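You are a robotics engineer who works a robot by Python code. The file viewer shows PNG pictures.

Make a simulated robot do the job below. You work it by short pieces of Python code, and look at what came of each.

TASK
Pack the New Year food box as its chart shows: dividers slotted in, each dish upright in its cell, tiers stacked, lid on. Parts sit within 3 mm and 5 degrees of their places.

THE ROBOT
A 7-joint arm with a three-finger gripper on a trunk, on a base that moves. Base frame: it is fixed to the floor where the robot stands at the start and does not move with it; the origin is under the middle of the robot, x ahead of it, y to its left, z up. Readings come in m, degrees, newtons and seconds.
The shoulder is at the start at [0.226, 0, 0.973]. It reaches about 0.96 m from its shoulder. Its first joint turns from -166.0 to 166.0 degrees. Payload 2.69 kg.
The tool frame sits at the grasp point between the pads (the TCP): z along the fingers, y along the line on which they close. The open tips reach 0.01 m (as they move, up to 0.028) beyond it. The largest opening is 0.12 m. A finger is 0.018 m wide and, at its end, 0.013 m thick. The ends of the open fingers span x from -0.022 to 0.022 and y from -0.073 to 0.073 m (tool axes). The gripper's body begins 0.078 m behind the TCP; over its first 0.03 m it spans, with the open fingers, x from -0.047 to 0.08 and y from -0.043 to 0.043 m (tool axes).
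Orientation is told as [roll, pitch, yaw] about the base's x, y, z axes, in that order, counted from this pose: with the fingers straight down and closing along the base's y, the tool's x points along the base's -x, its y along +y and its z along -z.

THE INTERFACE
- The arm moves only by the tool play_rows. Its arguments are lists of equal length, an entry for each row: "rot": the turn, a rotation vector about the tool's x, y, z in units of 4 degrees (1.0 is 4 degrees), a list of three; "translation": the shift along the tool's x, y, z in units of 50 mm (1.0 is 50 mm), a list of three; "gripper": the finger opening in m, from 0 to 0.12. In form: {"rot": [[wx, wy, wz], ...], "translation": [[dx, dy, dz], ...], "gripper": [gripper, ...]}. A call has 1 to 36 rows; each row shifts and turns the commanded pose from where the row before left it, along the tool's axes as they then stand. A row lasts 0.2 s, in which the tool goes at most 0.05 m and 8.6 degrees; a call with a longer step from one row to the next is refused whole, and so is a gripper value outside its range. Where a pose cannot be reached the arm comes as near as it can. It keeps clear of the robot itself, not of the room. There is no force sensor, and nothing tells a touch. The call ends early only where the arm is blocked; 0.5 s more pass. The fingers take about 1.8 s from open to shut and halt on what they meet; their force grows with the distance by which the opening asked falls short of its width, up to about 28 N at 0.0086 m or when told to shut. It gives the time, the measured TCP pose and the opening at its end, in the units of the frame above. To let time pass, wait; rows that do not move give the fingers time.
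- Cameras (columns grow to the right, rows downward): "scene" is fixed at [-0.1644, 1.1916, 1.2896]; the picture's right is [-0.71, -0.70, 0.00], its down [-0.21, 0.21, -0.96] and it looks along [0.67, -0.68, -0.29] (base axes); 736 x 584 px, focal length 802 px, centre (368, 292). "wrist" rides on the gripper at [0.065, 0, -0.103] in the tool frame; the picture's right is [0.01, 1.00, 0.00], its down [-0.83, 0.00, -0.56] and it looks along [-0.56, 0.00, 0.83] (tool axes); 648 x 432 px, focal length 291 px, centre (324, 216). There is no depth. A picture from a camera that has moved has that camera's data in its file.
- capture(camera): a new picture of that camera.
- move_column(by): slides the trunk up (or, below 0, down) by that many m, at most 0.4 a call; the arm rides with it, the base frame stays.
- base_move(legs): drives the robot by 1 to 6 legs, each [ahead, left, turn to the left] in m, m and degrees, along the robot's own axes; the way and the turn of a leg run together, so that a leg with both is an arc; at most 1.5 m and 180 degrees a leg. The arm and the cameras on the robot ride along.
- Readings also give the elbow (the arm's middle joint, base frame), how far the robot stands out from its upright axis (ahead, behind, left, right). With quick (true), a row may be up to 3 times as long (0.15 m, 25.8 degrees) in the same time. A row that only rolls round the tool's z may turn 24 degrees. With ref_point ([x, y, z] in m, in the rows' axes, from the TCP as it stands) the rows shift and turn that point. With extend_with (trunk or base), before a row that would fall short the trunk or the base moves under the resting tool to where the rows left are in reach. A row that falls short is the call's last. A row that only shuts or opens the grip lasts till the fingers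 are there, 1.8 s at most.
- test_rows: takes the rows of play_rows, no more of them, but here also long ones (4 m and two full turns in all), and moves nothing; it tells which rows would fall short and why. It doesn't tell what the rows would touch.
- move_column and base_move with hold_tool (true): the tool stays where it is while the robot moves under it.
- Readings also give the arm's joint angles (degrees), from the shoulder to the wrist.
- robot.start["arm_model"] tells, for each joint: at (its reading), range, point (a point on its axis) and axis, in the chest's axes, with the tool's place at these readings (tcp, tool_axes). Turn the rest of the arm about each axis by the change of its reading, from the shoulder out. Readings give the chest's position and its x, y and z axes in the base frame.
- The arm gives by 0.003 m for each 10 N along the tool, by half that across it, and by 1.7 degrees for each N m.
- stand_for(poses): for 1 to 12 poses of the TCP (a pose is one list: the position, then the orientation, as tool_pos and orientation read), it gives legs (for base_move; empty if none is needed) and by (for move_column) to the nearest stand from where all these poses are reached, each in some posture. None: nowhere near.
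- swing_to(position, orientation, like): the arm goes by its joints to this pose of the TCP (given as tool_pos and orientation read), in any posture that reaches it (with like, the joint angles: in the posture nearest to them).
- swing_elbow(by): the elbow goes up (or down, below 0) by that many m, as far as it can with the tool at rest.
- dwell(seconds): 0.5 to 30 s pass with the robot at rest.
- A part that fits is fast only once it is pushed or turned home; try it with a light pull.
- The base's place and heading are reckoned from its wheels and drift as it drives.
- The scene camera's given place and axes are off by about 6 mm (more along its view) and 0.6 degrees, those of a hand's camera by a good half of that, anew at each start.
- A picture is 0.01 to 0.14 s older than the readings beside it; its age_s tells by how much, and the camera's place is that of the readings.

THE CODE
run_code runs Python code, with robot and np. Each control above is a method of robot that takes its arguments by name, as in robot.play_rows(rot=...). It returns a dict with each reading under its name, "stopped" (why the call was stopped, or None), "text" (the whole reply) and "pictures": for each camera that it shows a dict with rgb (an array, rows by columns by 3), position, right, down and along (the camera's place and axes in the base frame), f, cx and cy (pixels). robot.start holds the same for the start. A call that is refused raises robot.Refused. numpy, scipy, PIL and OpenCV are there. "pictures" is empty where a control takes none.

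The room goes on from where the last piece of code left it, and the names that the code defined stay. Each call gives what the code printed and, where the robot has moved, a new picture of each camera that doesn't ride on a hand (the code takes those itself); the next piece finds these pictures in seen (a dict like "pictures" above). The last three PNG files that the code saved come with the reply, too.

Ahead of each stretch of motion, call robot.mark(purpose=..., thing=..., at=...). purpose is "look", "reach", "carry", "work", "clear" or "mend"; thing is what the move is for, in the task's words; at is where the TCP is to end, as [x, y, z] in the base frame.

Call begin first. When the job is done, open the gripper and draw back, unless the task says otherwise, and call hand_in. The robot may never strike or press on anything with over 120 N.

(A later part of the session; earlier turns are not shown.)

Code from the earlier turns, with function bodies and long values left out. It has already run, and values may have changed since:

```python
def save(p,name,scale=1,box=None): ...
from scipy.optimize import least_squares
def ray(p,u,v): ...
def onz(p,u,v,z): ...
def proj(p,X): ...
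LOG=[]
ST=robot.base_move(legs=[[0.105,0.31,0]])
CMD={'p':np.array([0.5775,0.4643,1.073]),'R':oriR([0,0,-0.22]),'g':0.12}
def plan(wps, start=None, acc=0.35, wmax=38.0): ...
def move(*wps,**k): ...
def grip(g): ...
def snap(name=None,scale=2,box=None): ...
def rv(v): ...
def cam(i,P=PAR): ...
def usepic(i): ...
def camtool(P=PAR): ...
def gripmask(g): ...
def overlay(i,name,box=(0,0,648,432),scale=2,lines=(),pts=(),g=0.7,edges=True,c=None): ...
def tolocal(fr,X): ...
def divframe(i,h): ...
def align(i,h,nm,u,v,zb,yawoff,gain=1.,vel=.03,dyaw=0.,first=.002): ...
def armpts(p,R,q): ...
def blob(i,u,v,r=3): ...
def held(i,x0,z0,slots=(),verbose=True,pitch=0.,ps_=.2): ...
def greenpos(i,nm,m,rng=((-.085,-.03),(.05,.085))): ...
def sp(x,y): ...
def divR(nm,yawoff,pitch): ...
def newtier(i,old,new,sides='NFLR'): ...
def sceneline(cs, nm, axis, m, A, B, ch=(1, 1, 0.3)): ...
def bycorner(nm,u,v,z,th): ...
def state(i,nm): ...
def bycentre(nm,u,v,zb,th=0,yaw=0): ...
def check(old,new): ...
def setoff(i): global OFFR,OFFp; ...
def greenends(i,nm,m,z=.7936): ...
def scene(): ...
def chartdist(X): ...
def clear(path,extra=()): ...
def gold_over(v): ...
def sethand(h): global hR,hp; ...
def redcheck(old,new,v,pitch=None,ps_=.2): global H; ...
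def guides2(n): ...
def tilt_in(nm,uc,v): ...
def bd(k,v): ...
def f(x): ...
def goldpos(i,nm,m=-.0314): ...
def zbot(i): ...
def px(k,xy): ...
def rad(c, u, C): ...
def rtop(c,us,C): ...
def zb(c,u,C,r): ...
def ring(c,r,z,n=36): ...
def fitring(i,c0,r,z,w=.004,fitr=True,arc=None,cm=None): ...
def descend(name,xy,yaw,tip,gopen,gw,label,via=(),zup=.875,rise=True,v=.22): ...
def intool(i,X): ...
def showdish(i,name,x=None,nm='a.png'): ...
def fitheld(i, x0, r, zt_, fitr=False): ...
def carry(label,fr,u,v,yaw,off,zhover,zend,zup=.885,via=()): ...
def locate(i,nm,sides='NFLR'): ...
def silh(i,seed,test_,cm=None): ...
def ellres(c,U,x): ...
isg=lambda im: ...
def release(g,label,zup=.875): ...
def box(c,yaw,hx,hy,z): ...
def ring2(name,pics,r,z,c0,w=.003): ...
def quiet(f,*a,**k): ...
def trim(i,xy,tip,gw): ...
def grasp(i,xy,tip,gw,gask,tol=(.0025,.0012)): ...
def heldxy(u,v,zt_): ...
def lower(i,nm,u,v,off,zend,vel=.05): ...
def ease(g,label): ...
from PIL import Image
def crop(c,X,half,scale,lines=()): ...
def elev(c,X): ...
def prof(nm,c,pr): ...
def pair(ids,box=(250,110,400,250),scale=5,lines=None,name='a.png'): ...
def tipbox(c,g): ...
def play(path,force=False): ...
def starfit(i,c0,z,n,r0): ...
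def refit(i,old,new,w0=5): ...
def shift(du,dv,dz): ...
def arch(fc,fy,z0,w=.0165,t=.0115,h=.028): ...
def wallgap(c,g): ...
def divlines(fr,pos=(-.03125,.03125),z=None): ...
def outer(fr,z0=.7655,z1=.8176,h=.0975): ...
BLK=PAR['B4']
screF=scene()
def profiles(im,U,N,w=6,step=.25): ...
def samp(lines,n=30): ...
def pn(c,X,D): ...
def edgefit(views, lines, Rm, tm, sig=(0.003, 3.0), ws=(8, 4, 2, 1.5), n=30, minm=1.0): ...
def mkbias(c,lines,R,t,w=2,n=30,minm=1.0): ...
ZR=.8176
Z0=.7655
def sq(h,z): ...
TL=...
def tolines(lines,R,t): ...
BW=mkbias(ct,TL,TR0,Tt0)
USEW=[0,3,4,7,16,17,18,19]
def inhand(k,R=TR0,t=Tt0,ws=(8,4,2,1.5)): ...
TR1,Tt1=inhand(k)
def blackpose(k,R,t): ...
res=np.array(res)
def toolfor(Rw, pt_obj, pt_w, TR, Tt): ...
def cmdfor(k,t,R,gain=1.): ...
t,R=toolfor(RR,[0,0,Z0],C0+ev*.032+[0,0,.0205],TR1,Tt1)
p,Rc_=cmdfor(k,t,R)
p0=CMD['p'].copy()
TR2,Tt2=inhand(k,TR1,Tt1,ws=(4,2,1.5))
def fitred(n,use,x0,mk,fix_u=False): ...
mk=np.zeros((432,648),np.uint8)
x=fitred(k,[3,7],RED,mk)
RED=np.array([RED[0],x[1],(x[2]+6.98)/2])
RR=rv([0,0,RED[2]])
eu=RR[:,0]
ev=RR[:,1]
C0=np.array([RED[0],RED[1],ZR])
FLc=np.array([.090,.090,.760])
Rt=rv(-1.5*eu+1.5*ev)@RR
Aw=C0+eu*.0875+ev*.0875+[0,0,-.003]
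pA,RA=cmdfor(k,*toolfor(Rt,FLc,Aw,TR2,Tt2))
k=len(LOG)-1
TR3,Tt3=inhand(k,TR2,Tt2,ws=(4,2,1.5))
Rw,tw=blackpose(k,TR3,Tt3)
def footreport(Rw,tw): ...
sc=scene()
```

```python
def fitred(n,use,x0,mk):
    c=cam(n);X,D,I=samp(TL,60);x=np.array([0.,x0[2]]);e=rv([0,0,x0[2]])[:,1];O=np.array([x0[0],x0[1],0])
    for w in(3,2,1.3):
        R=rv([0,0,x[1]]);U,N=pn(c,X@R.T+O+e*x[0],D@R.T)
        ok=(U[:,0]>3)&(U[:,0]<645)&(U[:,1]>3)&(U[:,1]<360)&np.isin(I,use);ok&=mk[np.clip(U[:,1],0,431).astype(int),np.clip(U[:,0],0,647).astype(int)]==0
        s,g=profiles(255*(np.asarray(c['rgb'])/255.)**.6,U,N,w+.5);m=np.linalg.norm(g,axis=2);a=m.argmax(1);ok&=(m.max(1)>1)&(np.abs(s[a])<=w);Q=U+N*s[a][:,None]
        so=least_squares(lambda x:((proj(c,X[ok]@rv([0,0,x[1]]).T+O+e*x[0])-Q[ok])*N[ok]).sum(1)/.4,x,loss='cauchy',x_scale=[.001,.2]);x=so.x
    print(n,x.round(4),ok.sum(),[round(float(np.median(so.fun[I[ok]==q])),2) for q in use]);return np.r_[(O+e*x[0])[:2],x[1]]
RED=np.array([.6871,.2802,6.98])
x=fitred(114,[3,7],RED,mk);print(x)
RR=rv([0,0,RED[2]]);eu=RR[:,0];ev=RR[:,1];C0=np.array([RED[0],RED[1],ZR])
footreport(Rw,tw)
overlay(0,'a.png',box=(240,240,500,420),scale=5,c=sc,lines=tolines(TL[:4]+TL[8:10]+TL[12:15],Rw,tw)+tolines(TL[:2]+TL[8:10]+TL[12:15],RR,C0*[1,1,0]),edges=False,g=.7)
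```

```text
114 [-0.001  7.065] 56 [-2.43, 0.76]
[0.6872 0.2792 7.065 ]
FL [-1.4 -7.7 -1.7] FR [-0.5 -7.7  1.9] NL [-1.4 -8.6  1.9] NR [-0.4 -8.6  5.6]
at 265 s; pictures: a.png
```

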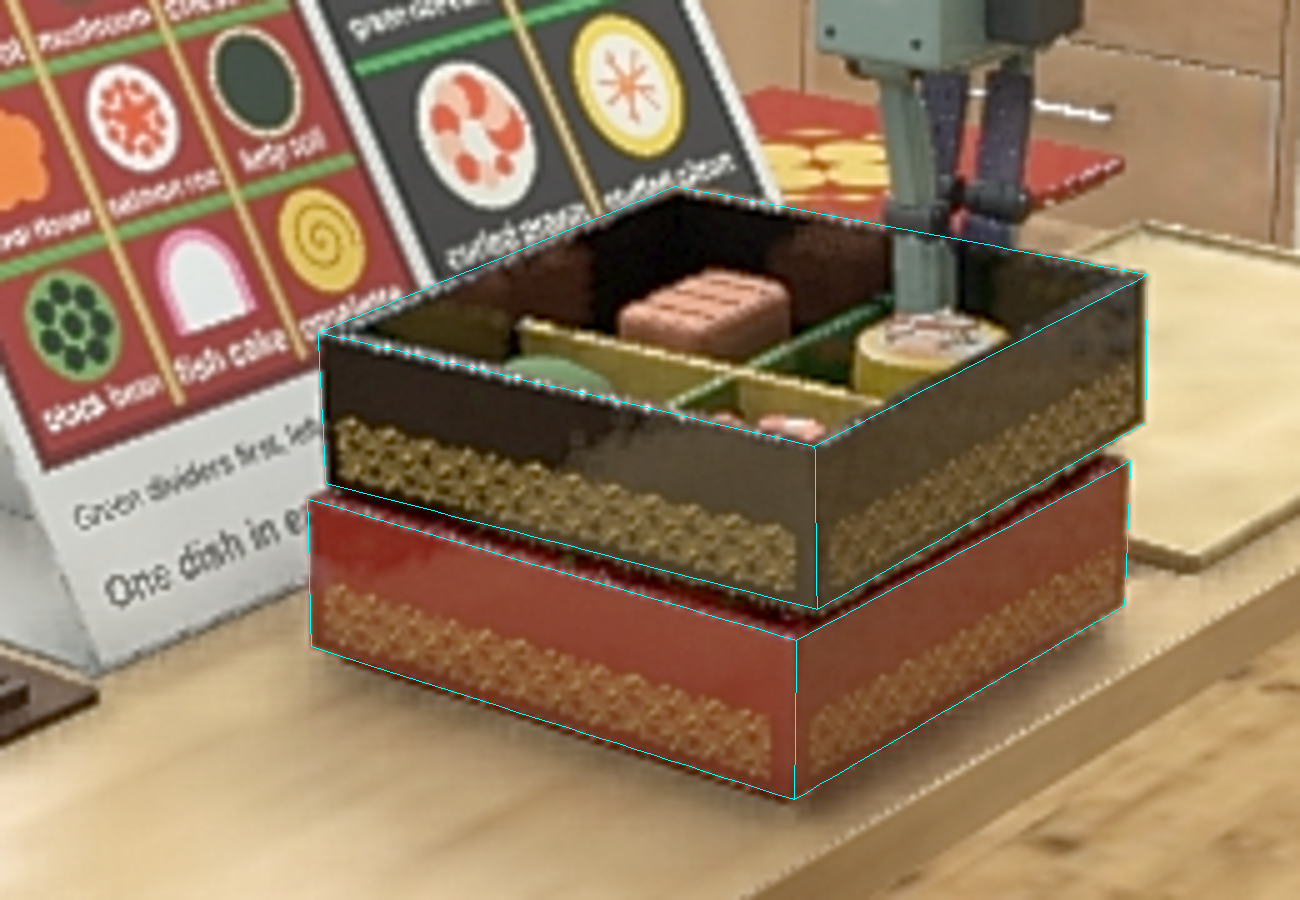

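```python
RED=np.array([.6871,.2799,7.02]);RR=rv([0,0,RED[2]]);eu=RR[:,0];ev=RR[:,1];C0=np.array([RED[0],RED[1],ZR])
Rt=rv(-1.3*eu+1.3*ev)@RR
pB0,RB0=cmdfor(k,*toolfor(Rt,FLc,C0+eu*.0885+ev*.085+[0,0,-.0029],TR3,Tt3))
pB,RBq=cmdfor(k,*toolfor(Rt,FLc,C0+eu*.091+ev*.091+[0,0,-.0031],TR3,Tt3))
pC1,RC1=cmdfor(k,*toolfor(RR,FLc,C0+eu*.0903+ev*.0903+[0,0,-.0038],TR3,Tt3))
pC,RC=cmdfor(k,*toolfor(RR,[0,0,Z0],C0+[0,0,-.0004],TR3,Tt3))
pa=plan([dict(p=pB0,R=RB0,v=.012,r=.001),dict(p=pB,R=RBq,v=.012)],acc=.1)
st=dict(p=pB,R=RBq,g=0.)
pa+=plan([dict(p=pC1,R=RC1,v=.01,r=.001),dict(p=pC,R=RC,v=.008)],start=st,acc=.1,wmax=3)
play(pa)
snap();k=len(LOG)-1;usepic(k)
TR4,Tt4=inhand(k,TR3,Tt3,ws=(6,3,2,1.5));Rw,tw=blackpose(k,TR4,Tt4);footreport(Rw,tw)
sc=scene();overlay(0,'a.png',box=(240,240,500,420),scale=5,c=sc,edges=False,g=.7)
```

```text
t 267.5 rows 11 pos [0.6812, 0.1831, 0.8588] [-1.5, -0.3, -173.0] open 0.0059 | err mm [ 2.1 -0.9  2.8] deg [ 0.63 -0.3  -0.19] | q [84.9, 101.6, -77.1, 126.0, -71.7, 92.9, 35.8] chest z 0.9828
pic 116
n [120] inl 109 dx [ 0.   0.  -0.3] [ 0.16 -0.01  0.01] sd [0.07 0.07 0.09 0.09 0.05 0.05]
wall-bottom centre [0.6867 0.2806 0.8195] rpy [ 0.21 -0.04  6.77]
FL [ 0.1  0.4 -3.2] FR [-0.7  0.4 -3.8] NL [ 0.1  1.2 -3.3] NR [-0.7  1.2 -4. ]
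at 268 s; pictures: scene, a.png
```

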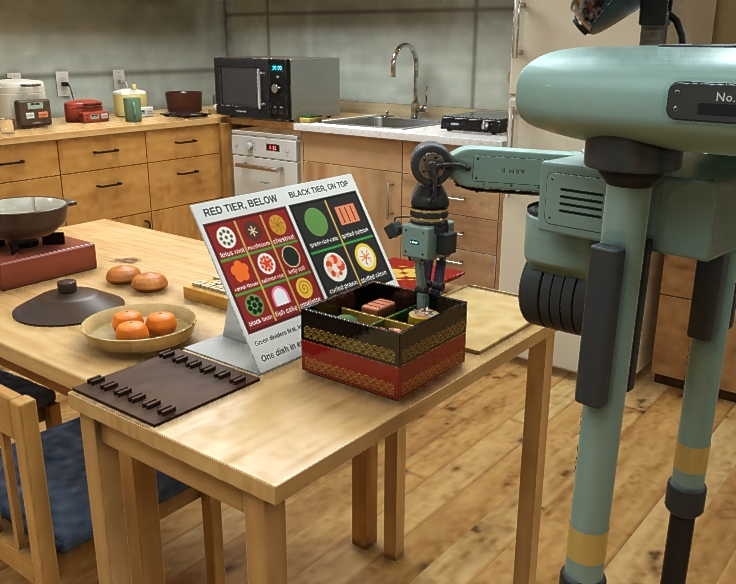

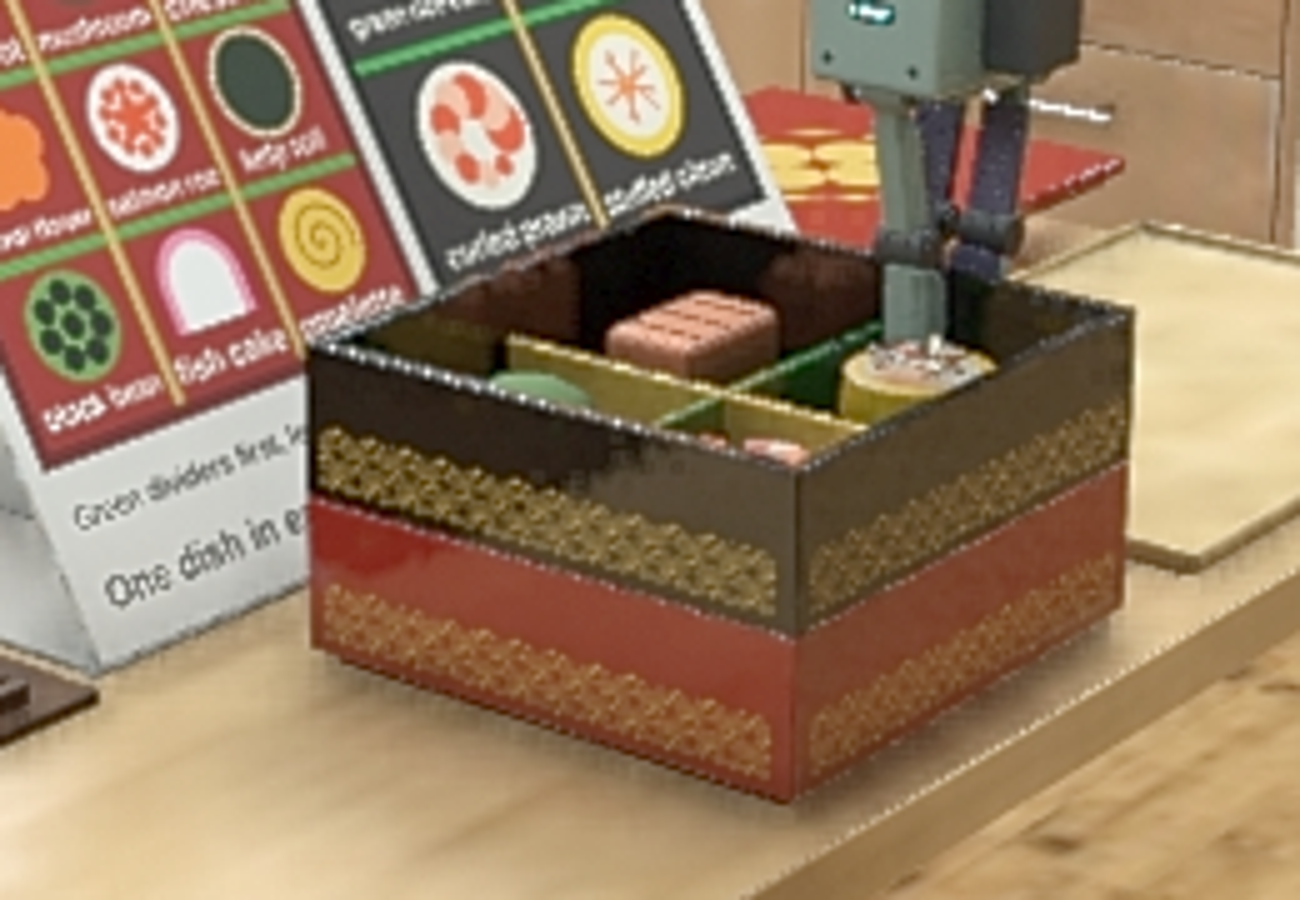

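```python
p0=CMD['p'].copy()
play([(p0+[0,0,-.001],CMD['R'],0.)])
robot.mark(purpose='clear',thing='black tier',at=(p0+[0,0,.07]).tolist())
grip(.017)
snap();k=len(LOG)-1;usepic(k)
TR5,Tt5=edgefit([(dict(camtool(),rgb=LOG[k]['rgb']),gripmask(.017),BW,USEW,.4)],TL,TR4,Tt4,ws=(8,4,2,1.5));Rw,tw=blackpose(k,TR5,Tt5);footreport(Rw,tw)
LC=np.array([.962,-.072,.797]);out=[]
for n in range(0,len(LOG)):
    c=cam(n);vis=0
    for X in ([.877,-.18,.797],[.853,.014,.797],[1.07,-.156,.797],[1.047,.038,.797]):
        X=np.array(X);u=proj(c,X)
        vis=vis*2+int((X-c['position'])@c['along']>0 and 0<u[0]<648 and 0<u[1]<365)
    if vis: out.append((n,format(vis,'04b'),c['position'].round(2).tolist()))
print(out)
```

```text
t 267.9 rows 1 pos [0.6812, 0.1831, 0.8588] [-1.5, -0.3, -173.0] open 0.0059 | err mm [ 2.1 -0.9  3.8] deg [ 0.63 -0.3  -0.19] | q [84.9, 101.6, -77.1, 125.9, -71.7, 92.8, 35.7] chest z 0.9829
t 268.5 rows 1 pos [0.6789, 0.1822, 0.8551] [-1.0, -0.8, -173.1] open 0.0167 | err mm [-0.2 -1.8  0.1] deg [ 0.07  0.14 -0.29] | q [84.7, 101.7, -77.7, 126.1, -72.1, 92.8, 36.0] chest z 0.9827
pic 117
n [123] inl 107 dx [ 0.7 -0.2 -4.5] [ 0.34  0.36 -0.07] sd [0.07 0.06 0.08 0.1  0.04 0.04]
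wall-bottom centre [0.6867 0.2799 0.8188] rpy [0.16 0.03 6.7 ]
FL [ 0.1 -0.5 -4.1] FR [-0.9 -0.5 -4.6] NL [ 0.1  0.5 -4. ] NR [-0.9  0.5 -4.5] 
[(0, '0111', [0.51, 0.47, 1.18]), (28, '0100', [0.64, 0.24, 0.97]), (29, '0100', [0.63, 0.24, 0.94]), (39, '0100', [0.63, 0.22, 1.03]), (40, '1110', [0.68, 0.15, 1.0]), (41, '1111', [0.4, 0.15, 1.18]), (42, '0100', [0.68, 0.15, 0.91]), (45, '0100', [0.77, 0.14, 0.9]), (48, '1000', [0.76, -0.06, 0.95]), (49, '1000', [0.76, -0.06, 0.9]), (52, '1000', [0.9, -0.16, 0.95]), (53, '1000', [0.9, -0.16, 0.91]), (56, '1100', [0.89, -0.07, 0.92]), (57, '1100', [0.89, -0.07, 0.91]), (69, '0100', [0.7, 0.09, 0.91]), (70, '0100', [0.7, 0.1, 0.91]), (71, '0100', [0.7, 0.1, 0.91]), (75, '1100', [0.64, -0.03, 0.97]), (76, '0100', [0.64, -0.02, 0.91]), (77, '0100', [0.64, -0.02, 0.91]), (86, '0100', [0.82, 0.08, 0.91]), (87, '0100', [0.82, 0.08, 0.91]), (91, '1000', [0.68, -0.1, 0.92]), (95, '1000', [0.68, -0.05, 0.91]), (96, '1000', [0.68, -0.05, 0.91])]
at 269 s; pictures: scene
```

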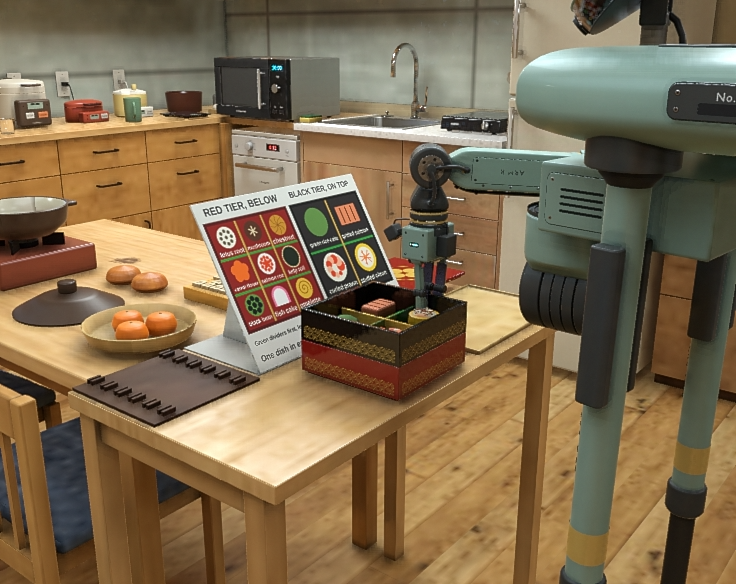

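```python
STK=np.array([.6867,.2799,6.8]);ZR2=.8188+ZR-Z0;print(ZR2)
def sheet(items,name,cols=2,size=(800,540)):
    W=Image.new('RGB',(size[0]*cols,size[1]*((len(items)+cols-1)//cols)))
    for q,(c,box,lines) in enumerate(items):
        sc_=max(1,int(round(size[0]/(box[2]-box[0]))))
        overlay(0,name,box=box,scale=sc_,lines=lines,g=.6,edges=False,c=c);W.paste(Image.open(name).copy().resize(size,Image.BICUBIC),((q%cols)*size[0],(q//cols)*size[1]))
    W.save(name)
sheet([(cam(n),(0,0,648,432),()) for n in(40,41,52,56)],'a.png')
sheet([(cam(n),(0,0,648,432),()) for n in(48,49,53,76)],'b.png')
overlay(0,'c.png',box=(370,240,480,320),scale=12,c=screF,edges=False,g=.7)
```

```text
0.8709000000000001
at 269 s; pictures: a.png, b.png, c.png
```

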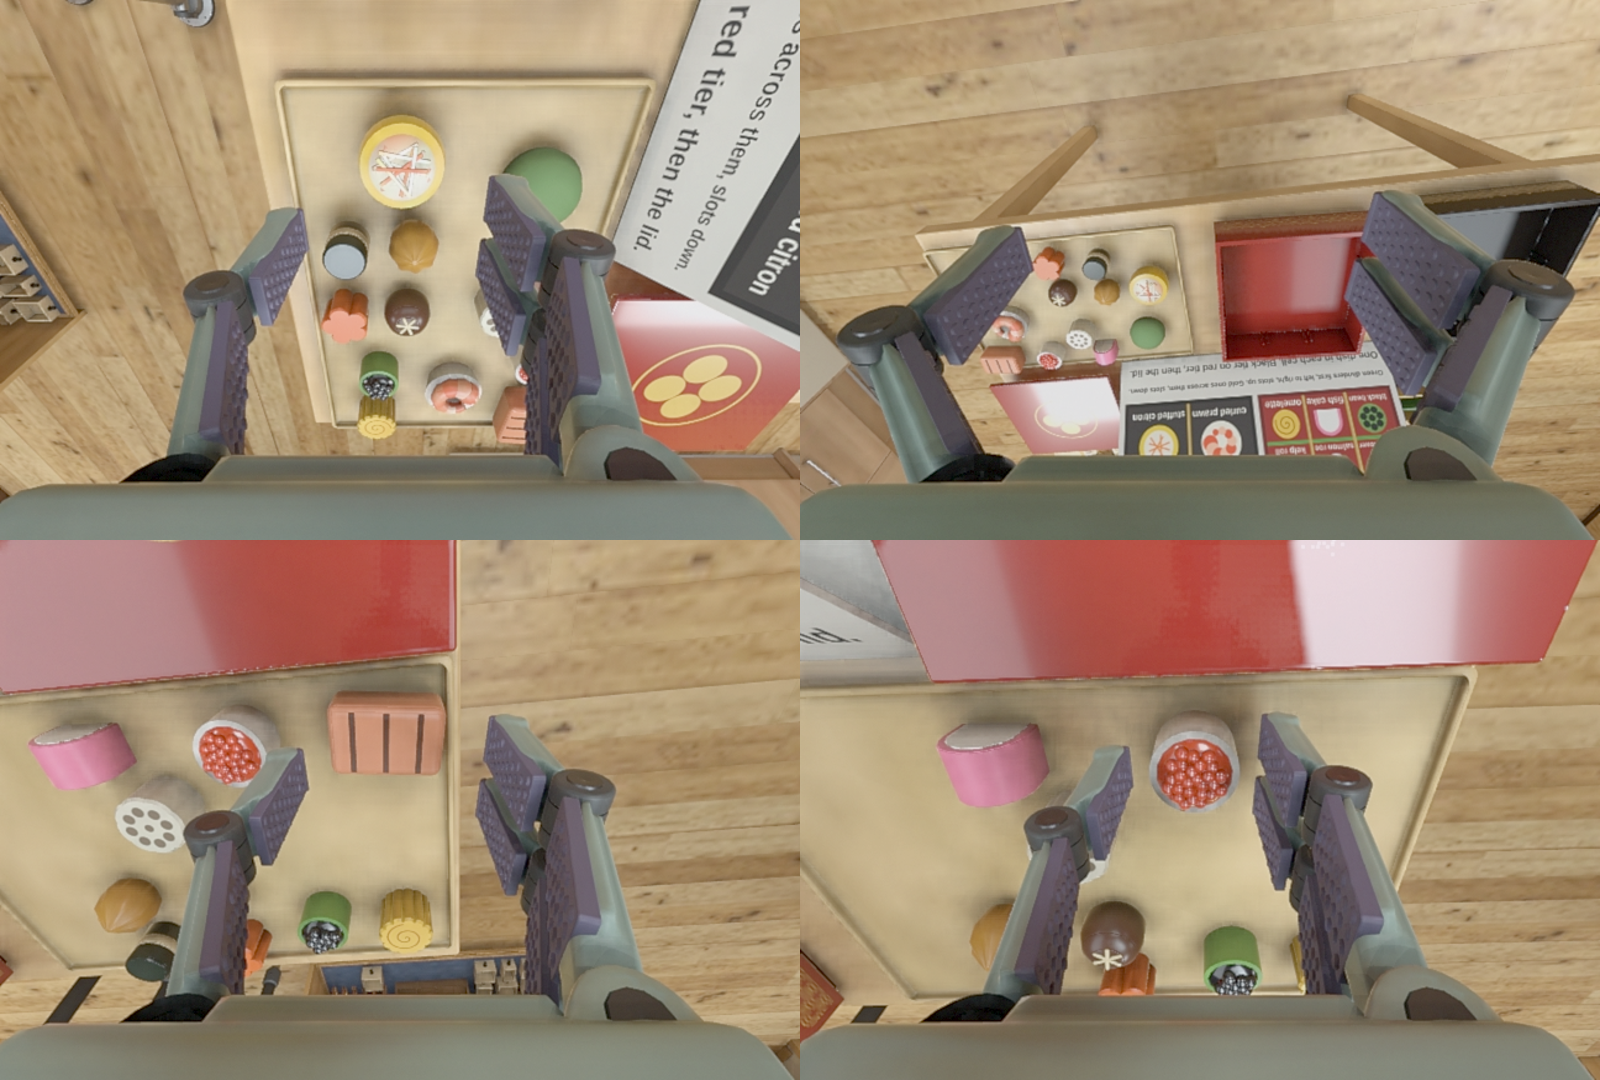

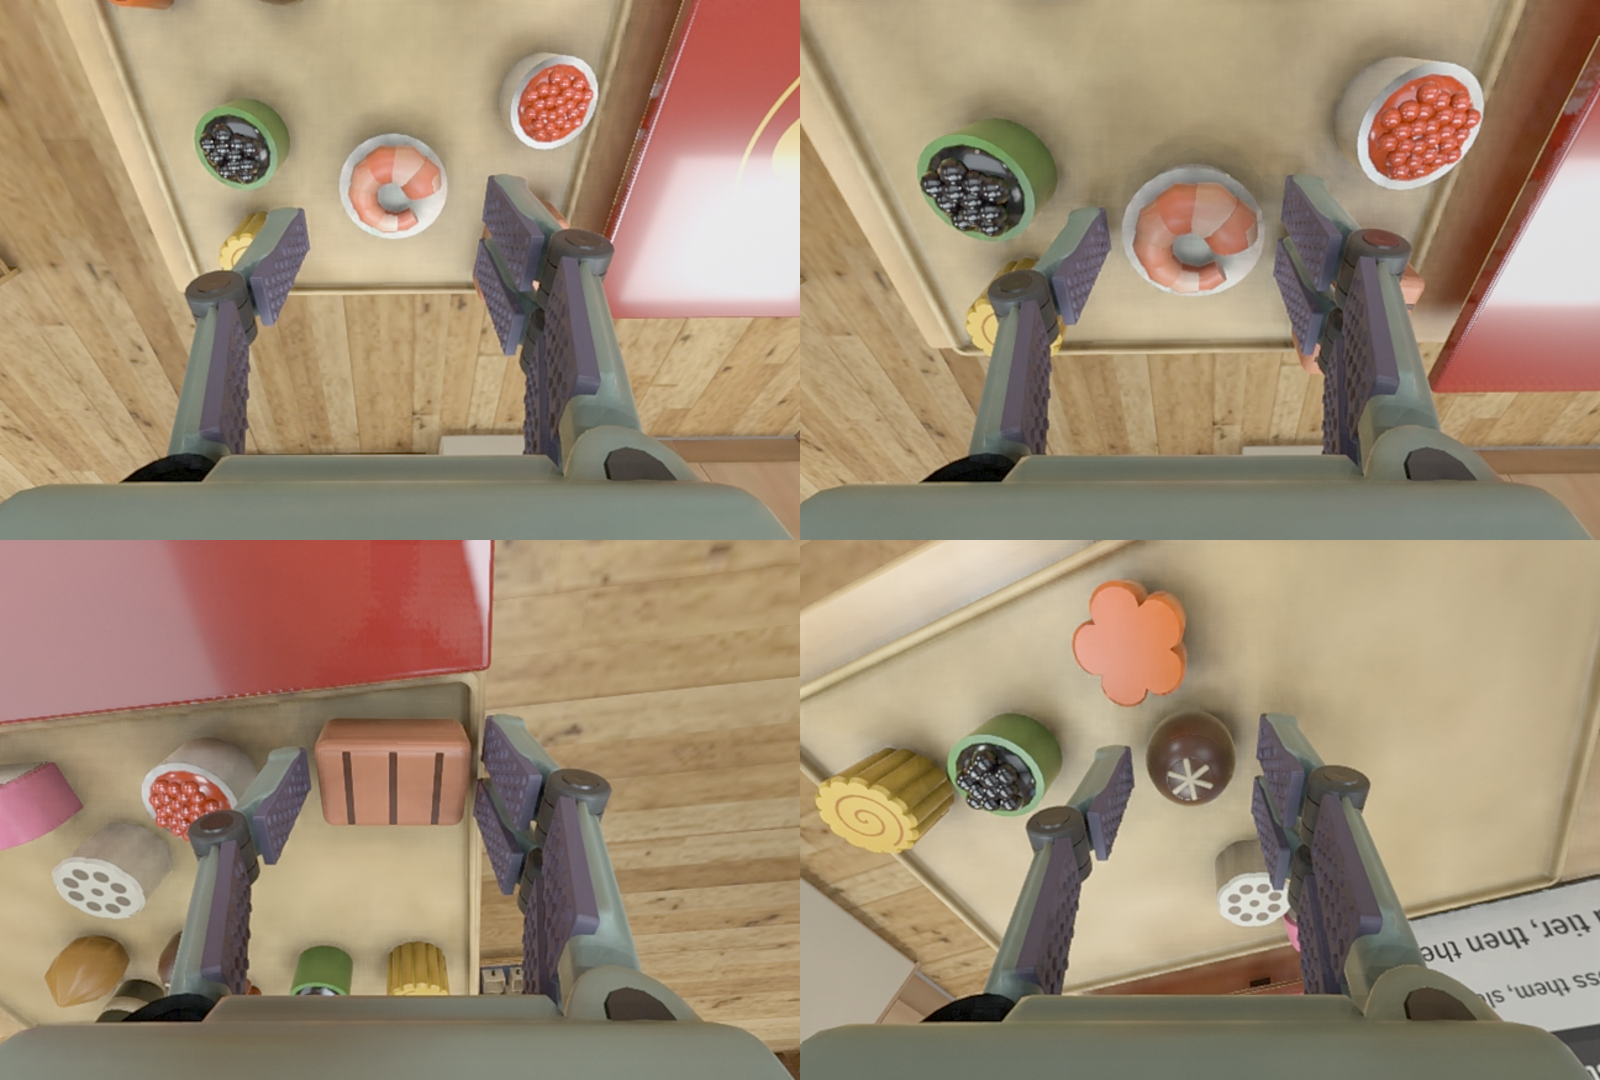

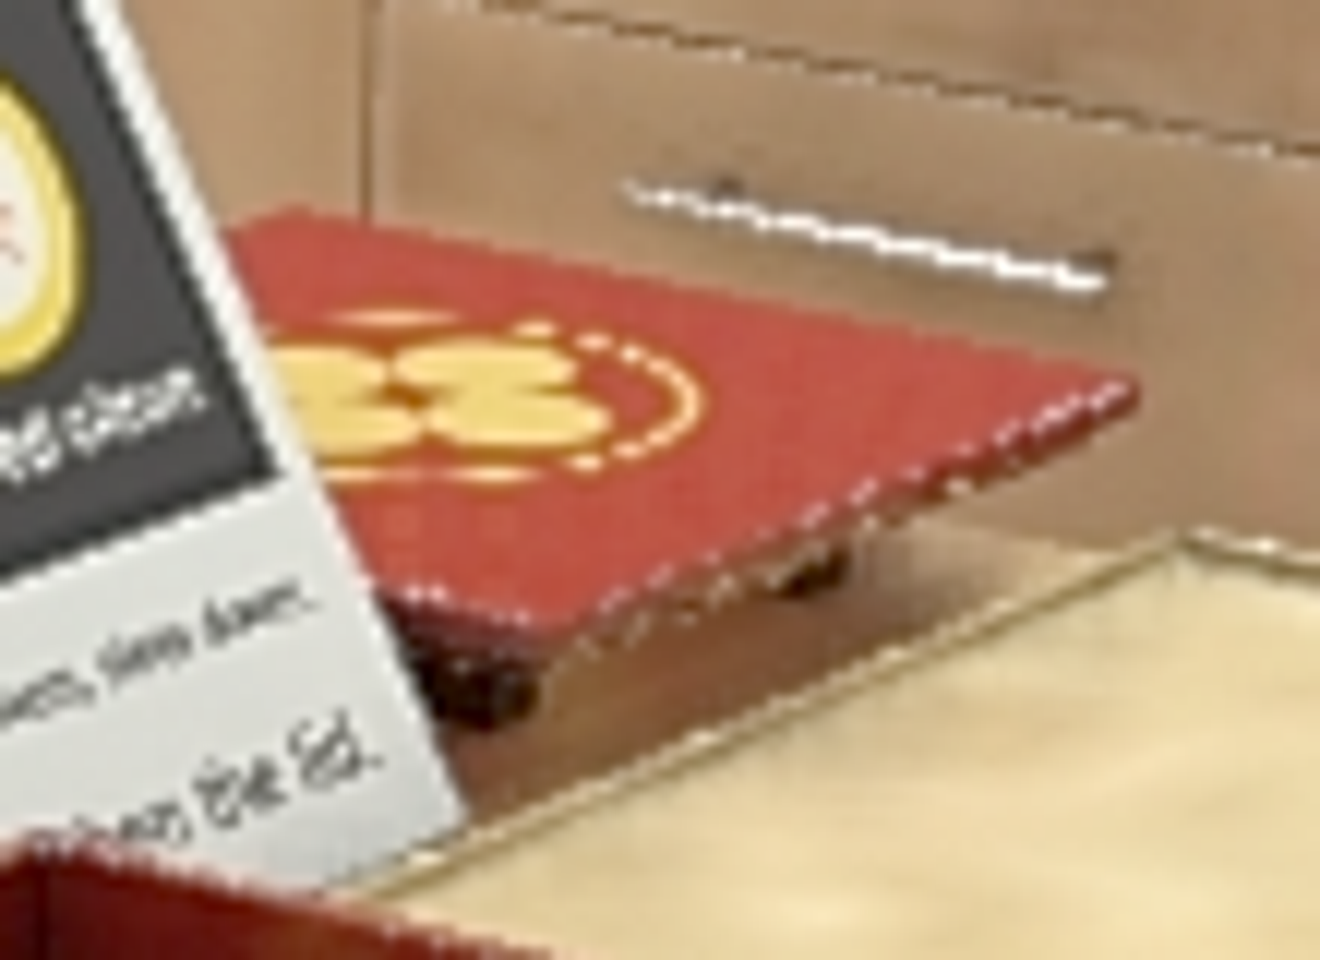

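```python
def lidlines(x):
    cx,cy,yaw,zt,h,th=x;R=rv([0,0,yaw]);t=np.array([cx,cy,0])
    return tolines(sq(h,zt)+sq(h,zt-th),R,t)
x=np.array([.9617,-.0712,7.,.797,.0975,.008])
VIEWS=[(40,[1,2,3]),(48,[3]),(49,[3,4]),(52,[0,3]),(53,[0,3]),(56,[0,1,3]),(57,[0,1,3]),(69,[4,5]),(75,[4,1,3]),(86,[5,3]),(95,[4,3]),(104,[4]),(-1,[2,3,4,5])]
for w in(5,3,2,1.5):
    obs=[]
    for n,use in VIEWS:
        c=screF if n<0 else cam(n);X,D,I=samp(lidlines(x),40);U,N=pn(c,X,D);hh,ww=c['rgb'].shape[:2]
        ok=(U[:,0]>3)&(U[:,0]<ww-3)&(U[:,1]>3)&(U[:,1]<(hh if n<0 else 360))&np.isin(I,use)&((X-c['position'])@c['along']>.02)
        if n>=0: ok&=gripmask(LOG[n]['open'])[np.clip(U[:,1],0,431).astype(int),np.clip(U[:,0],0,647).astype(int)]==0
        else: ok&=U[:,0]>370+(230+(U[:,1]-240)*12*.45)/12-6
        s,g=profiles(255*(np.asarray(c['rgb'])/255.)**.6,U,N,w+.5);m=np.linalg.norm(g,axis=2);a=m.argmax(1);ok&=(m.max(1)>1.5)&(np.abs(s[a])<=w)
        obs.append((c,ok,U+N*s[a][:,None],N))
    def res(x):
        X=samp(lidlines(x),40)[0];return np.concatenate([((proj(c,X[ok])-Q[ok])*N[ok]).sum(1)/.8 for c,ok,Q,N in obs])
    so=least_squares(res,x,loss='cauchy',x_scale=[.001,.001,.2,.001,.001,.001]);x=so.x;print(x.round(4),len(so.fun),(np.abs(so.fun)<1.5).sum())
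LID=x
sheet([(cam(n),b,lidlines(LID)) for n,b in((40,(448,200,648,380)),(69,(500,200,648,380)),(75,(130,260,400,380)),(81,(500,250,648,380)),(95,(520,210,648,330)),(76,(220,300,460,380)))],'a.png')
overlay(0,'c.png',box=(370,240,480,320),scale=12,c=screF,edges=False,g=.7,lines=lidlines(LID))
```

```text
[ 0.9623 -0.0747  6.2863  0.7966  0.097   0.0085] 426 215
[ 0.9624 -0.0754  6.0695  0.7962  0.0969  0.0081] 439 250
[ 0.9624 -0.0756  6.0276  0.7962  0.0968  0.0081] 428 275
[ 0.9625 -0.0754  6.0109  0.7963  0.0969  0.0083] 420 313
at 269 s; pictures: a.png, c.png
```

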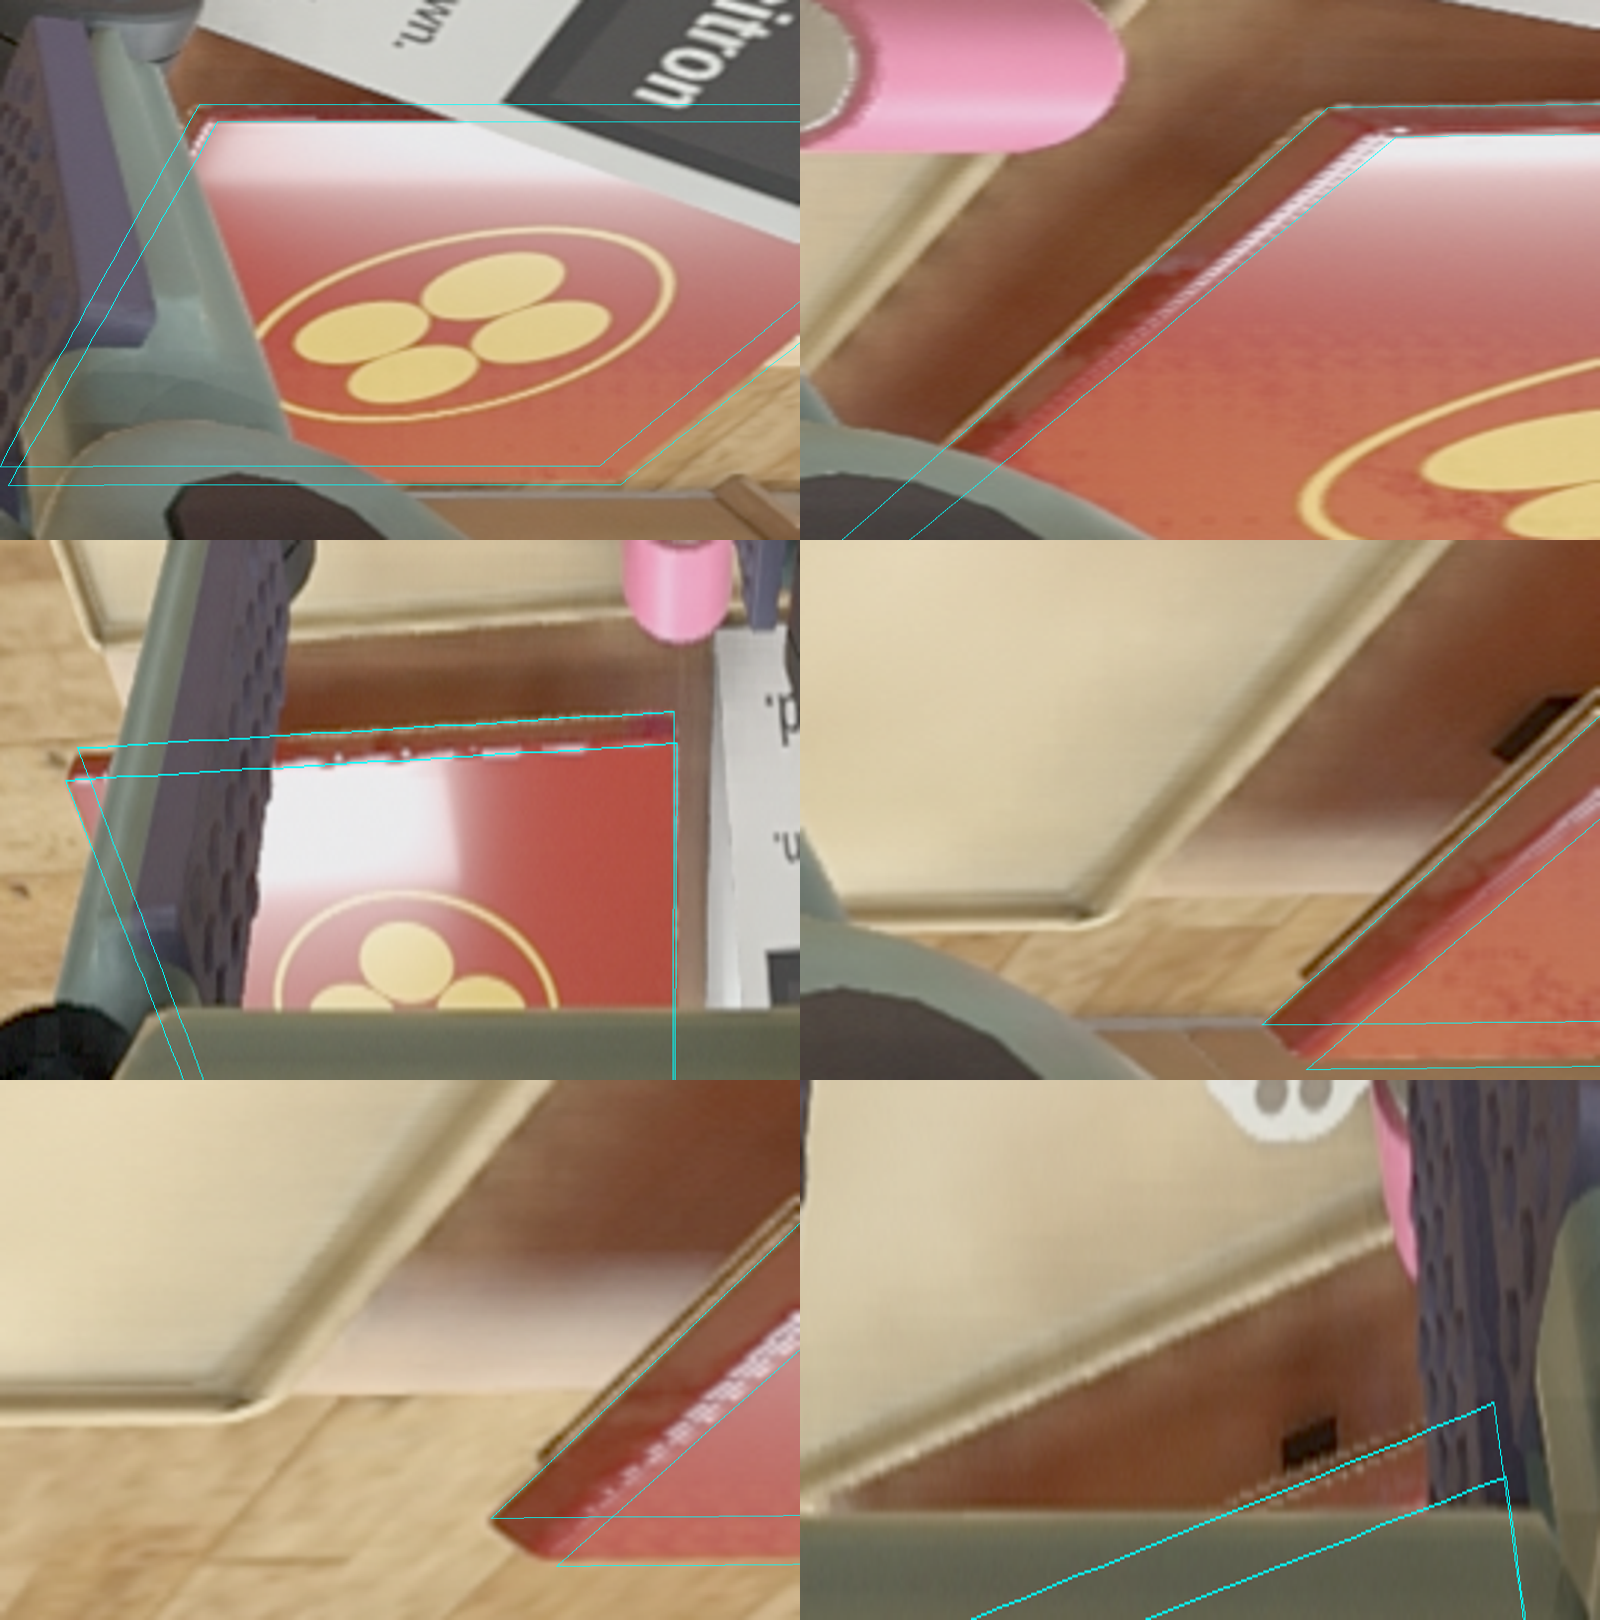

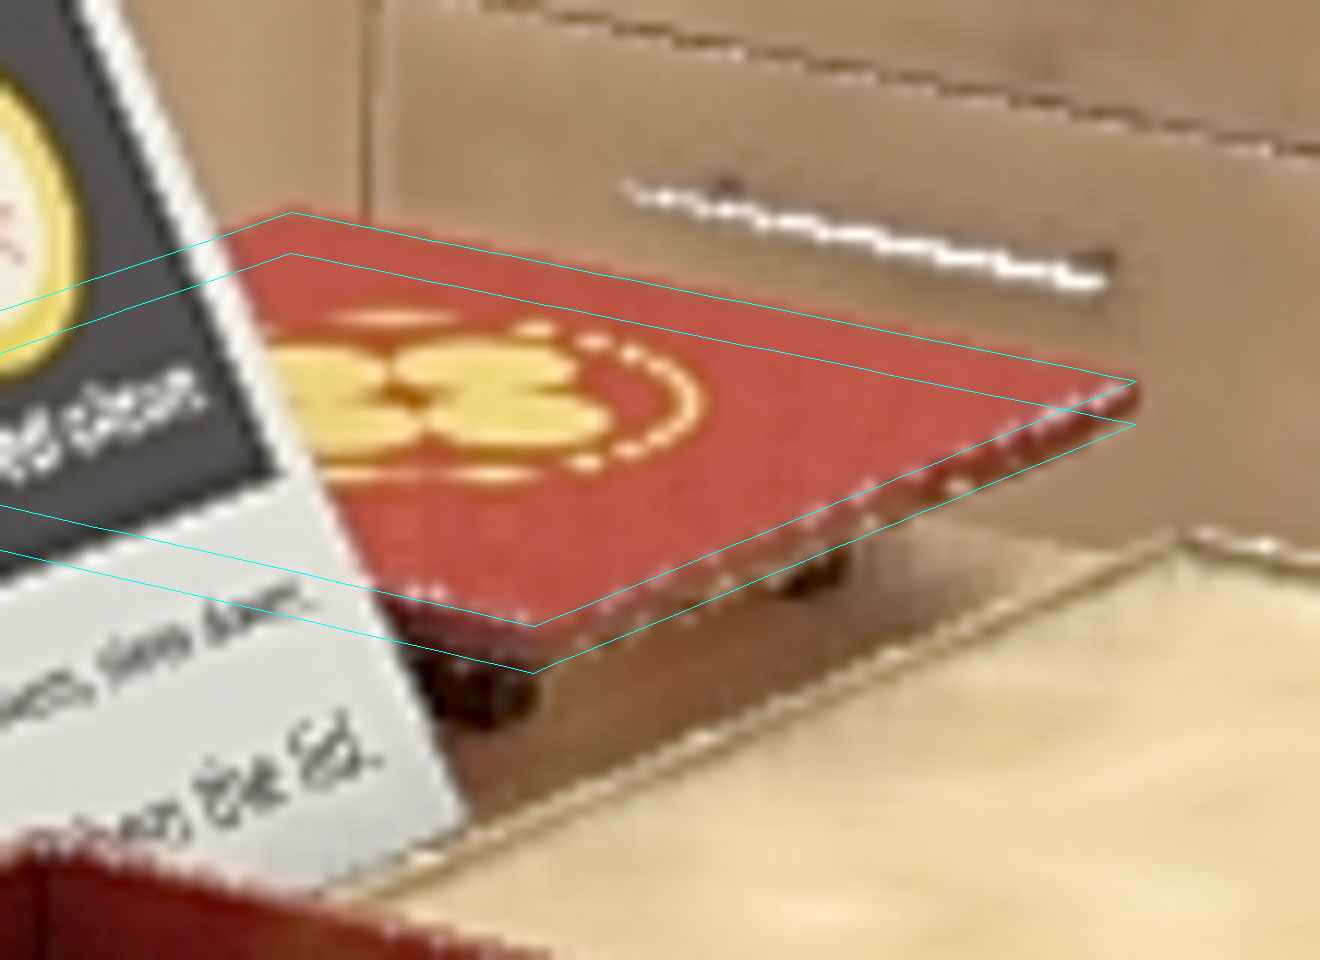

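```python
def lloc(X): return (tolocal(LID,X)*1000).round(1)
for n,u,v in((95,605.9,293.3),(81,592.5,354)):
    o,d=ray(cam(n),u,v)
    # plug corner lies on the diagonal plane u=v
    Rl=rv([0,0,LID[2]]);nrm=Rl@[1,-1,0];X=o+d*((np.r_[LID[:2],0]-o)@nrm)/(d@nrm);print('plug corner',lloc(X))
    print([lloc(onz(cam(n),u,v,z)) for z in(.784,.782,.780,.778)])
for n,u,v in((81,628,300.6),(81,637.8,287.8),(76,364.6,353),(76,380.5,350),(-1,410.8,300.8),(-1,436.7,290),(-1,415,298.5),(-1,440.8,288.3)):
    c=screF if n<0 else cam(n);print('rail',n,lloc(onz(c,u,v,.760)))
for n,u,v in((95,580,279.8),(95,610,279.8),(81,570,335),(81,605,335),(90,600,233),(90,645,235),(95,572,280)):
    print('table edge',n,lloc(onz(cam(n),u,v,.760)),onz(cam(n),u,v,.760).round(3))
print(ST['text'])
print(robot.start['text'])
save(scene(),'a.png',2)
overlay(41,'b.png',g=.8,edges=False)
```

```text
plug corner [-90.5 -90.5 781.9]
[array([-93.4, -88.2, 784. ]), array([-90.6, -90.5, 782. ]), array([-87.8, -92.7, 780. ]), array([-85.1, -95. , 778. ])]
plug corner [-90.  -90.  781.8]
[array([-93.4, -86.2, 784. ]), array([-90.3, -89.6, 782. ]), array([-87.2, -92.9, 780. ]), array([-84.1, -96.2, 778. ])]
rail 81 [-63.  -53.8 760. ]
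rail 81 [-63.4 -39.6 760. ]
rail 76 [-61.6  42.  760. ]
rail 76 [-61.1  56.9 760. ]
rail -1 [-59.5  55.9 760. ]
rail -1 [-59.6 -42.7 760. ]
rail -1 [-57.3  37.4 760. ]
rail -1 [-59.7 -59.1 760. ]
table edge 95 [ -86.6 -100.6  760. ] [ 0.887 -0.185  0.76 ]
table edge 95 [ -64.5 -101.   760. ] [ 0.909 -0.183  0.76 ]
table edge 81 [-89.2 -97.  760. ] [ 0.884 -0.181  0.76 ]
table edge 81 [-59.  -97.7 760. ] [ 0.914 -0.179  0.76 ]
table edge 90 [ -90.2 -101.9  760. ] [ 0.883 -0.186  0.76 ]
table edge 90 [ -58.9 -101.4  760. ] [ 0.915 -0.182  0.76 ]
table edge 95 [ -92.4 -100.7  760. ] [ 0.881 -0.185  0.76 ]
time: 268.5
tool_pos: [0.6789, 0.1822, 0.8551]
orientation: [-1.0, -0.8, -173.1]
opening: 0.0167
joint angles: [84.7, 101.7, -77.7, 126.1, -72.1, 92.8, 36.0]
elbow: [0.3943, -0.0408, 1.0642]
joints allow a turn about the tool's z of: [80.0, -210.0]
trunk travel left (down, up): [-0.556, 0.057]
robot x, y, heading: [0.104, 0.309, -0.2]
stands out: [0.664, 0.306, 0.306, 0.42]
chest position: [0.2327, 0.3072, 0.9827]
chest axes: [[1.0, -0.0032, 0.0], [0.0032, 1.0, 0.0001], [0.0, -0.0001, 1.0]]
time: 0.0
tool_pos: [0.4719, 0.1575, 1.073]
orientation: [0.0, 0.0, 0.0]
opening: 0.1198
joint angles: [34.7, 113.6, -45.8, 115.4, -45.9, 113.9, -79.8]
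elbow: [0.5048, -0.1585, 1.1411]
trunk travel left (down, up): [-0.55, 0.063]
robot x, y, heading: [-0.0006, 0.0017, -0.0]
stands out: [0.575, 0.306, 0.306, 0.306]
chest position: [0.1263, -0.0009, 0.974]
chest axes: [[1.0, 0.0, 0.0], [0.0, 1.0, 0.0], [0.0, 0.0, 1.0]]
at 269 s; pictures: a.png, b.png
```

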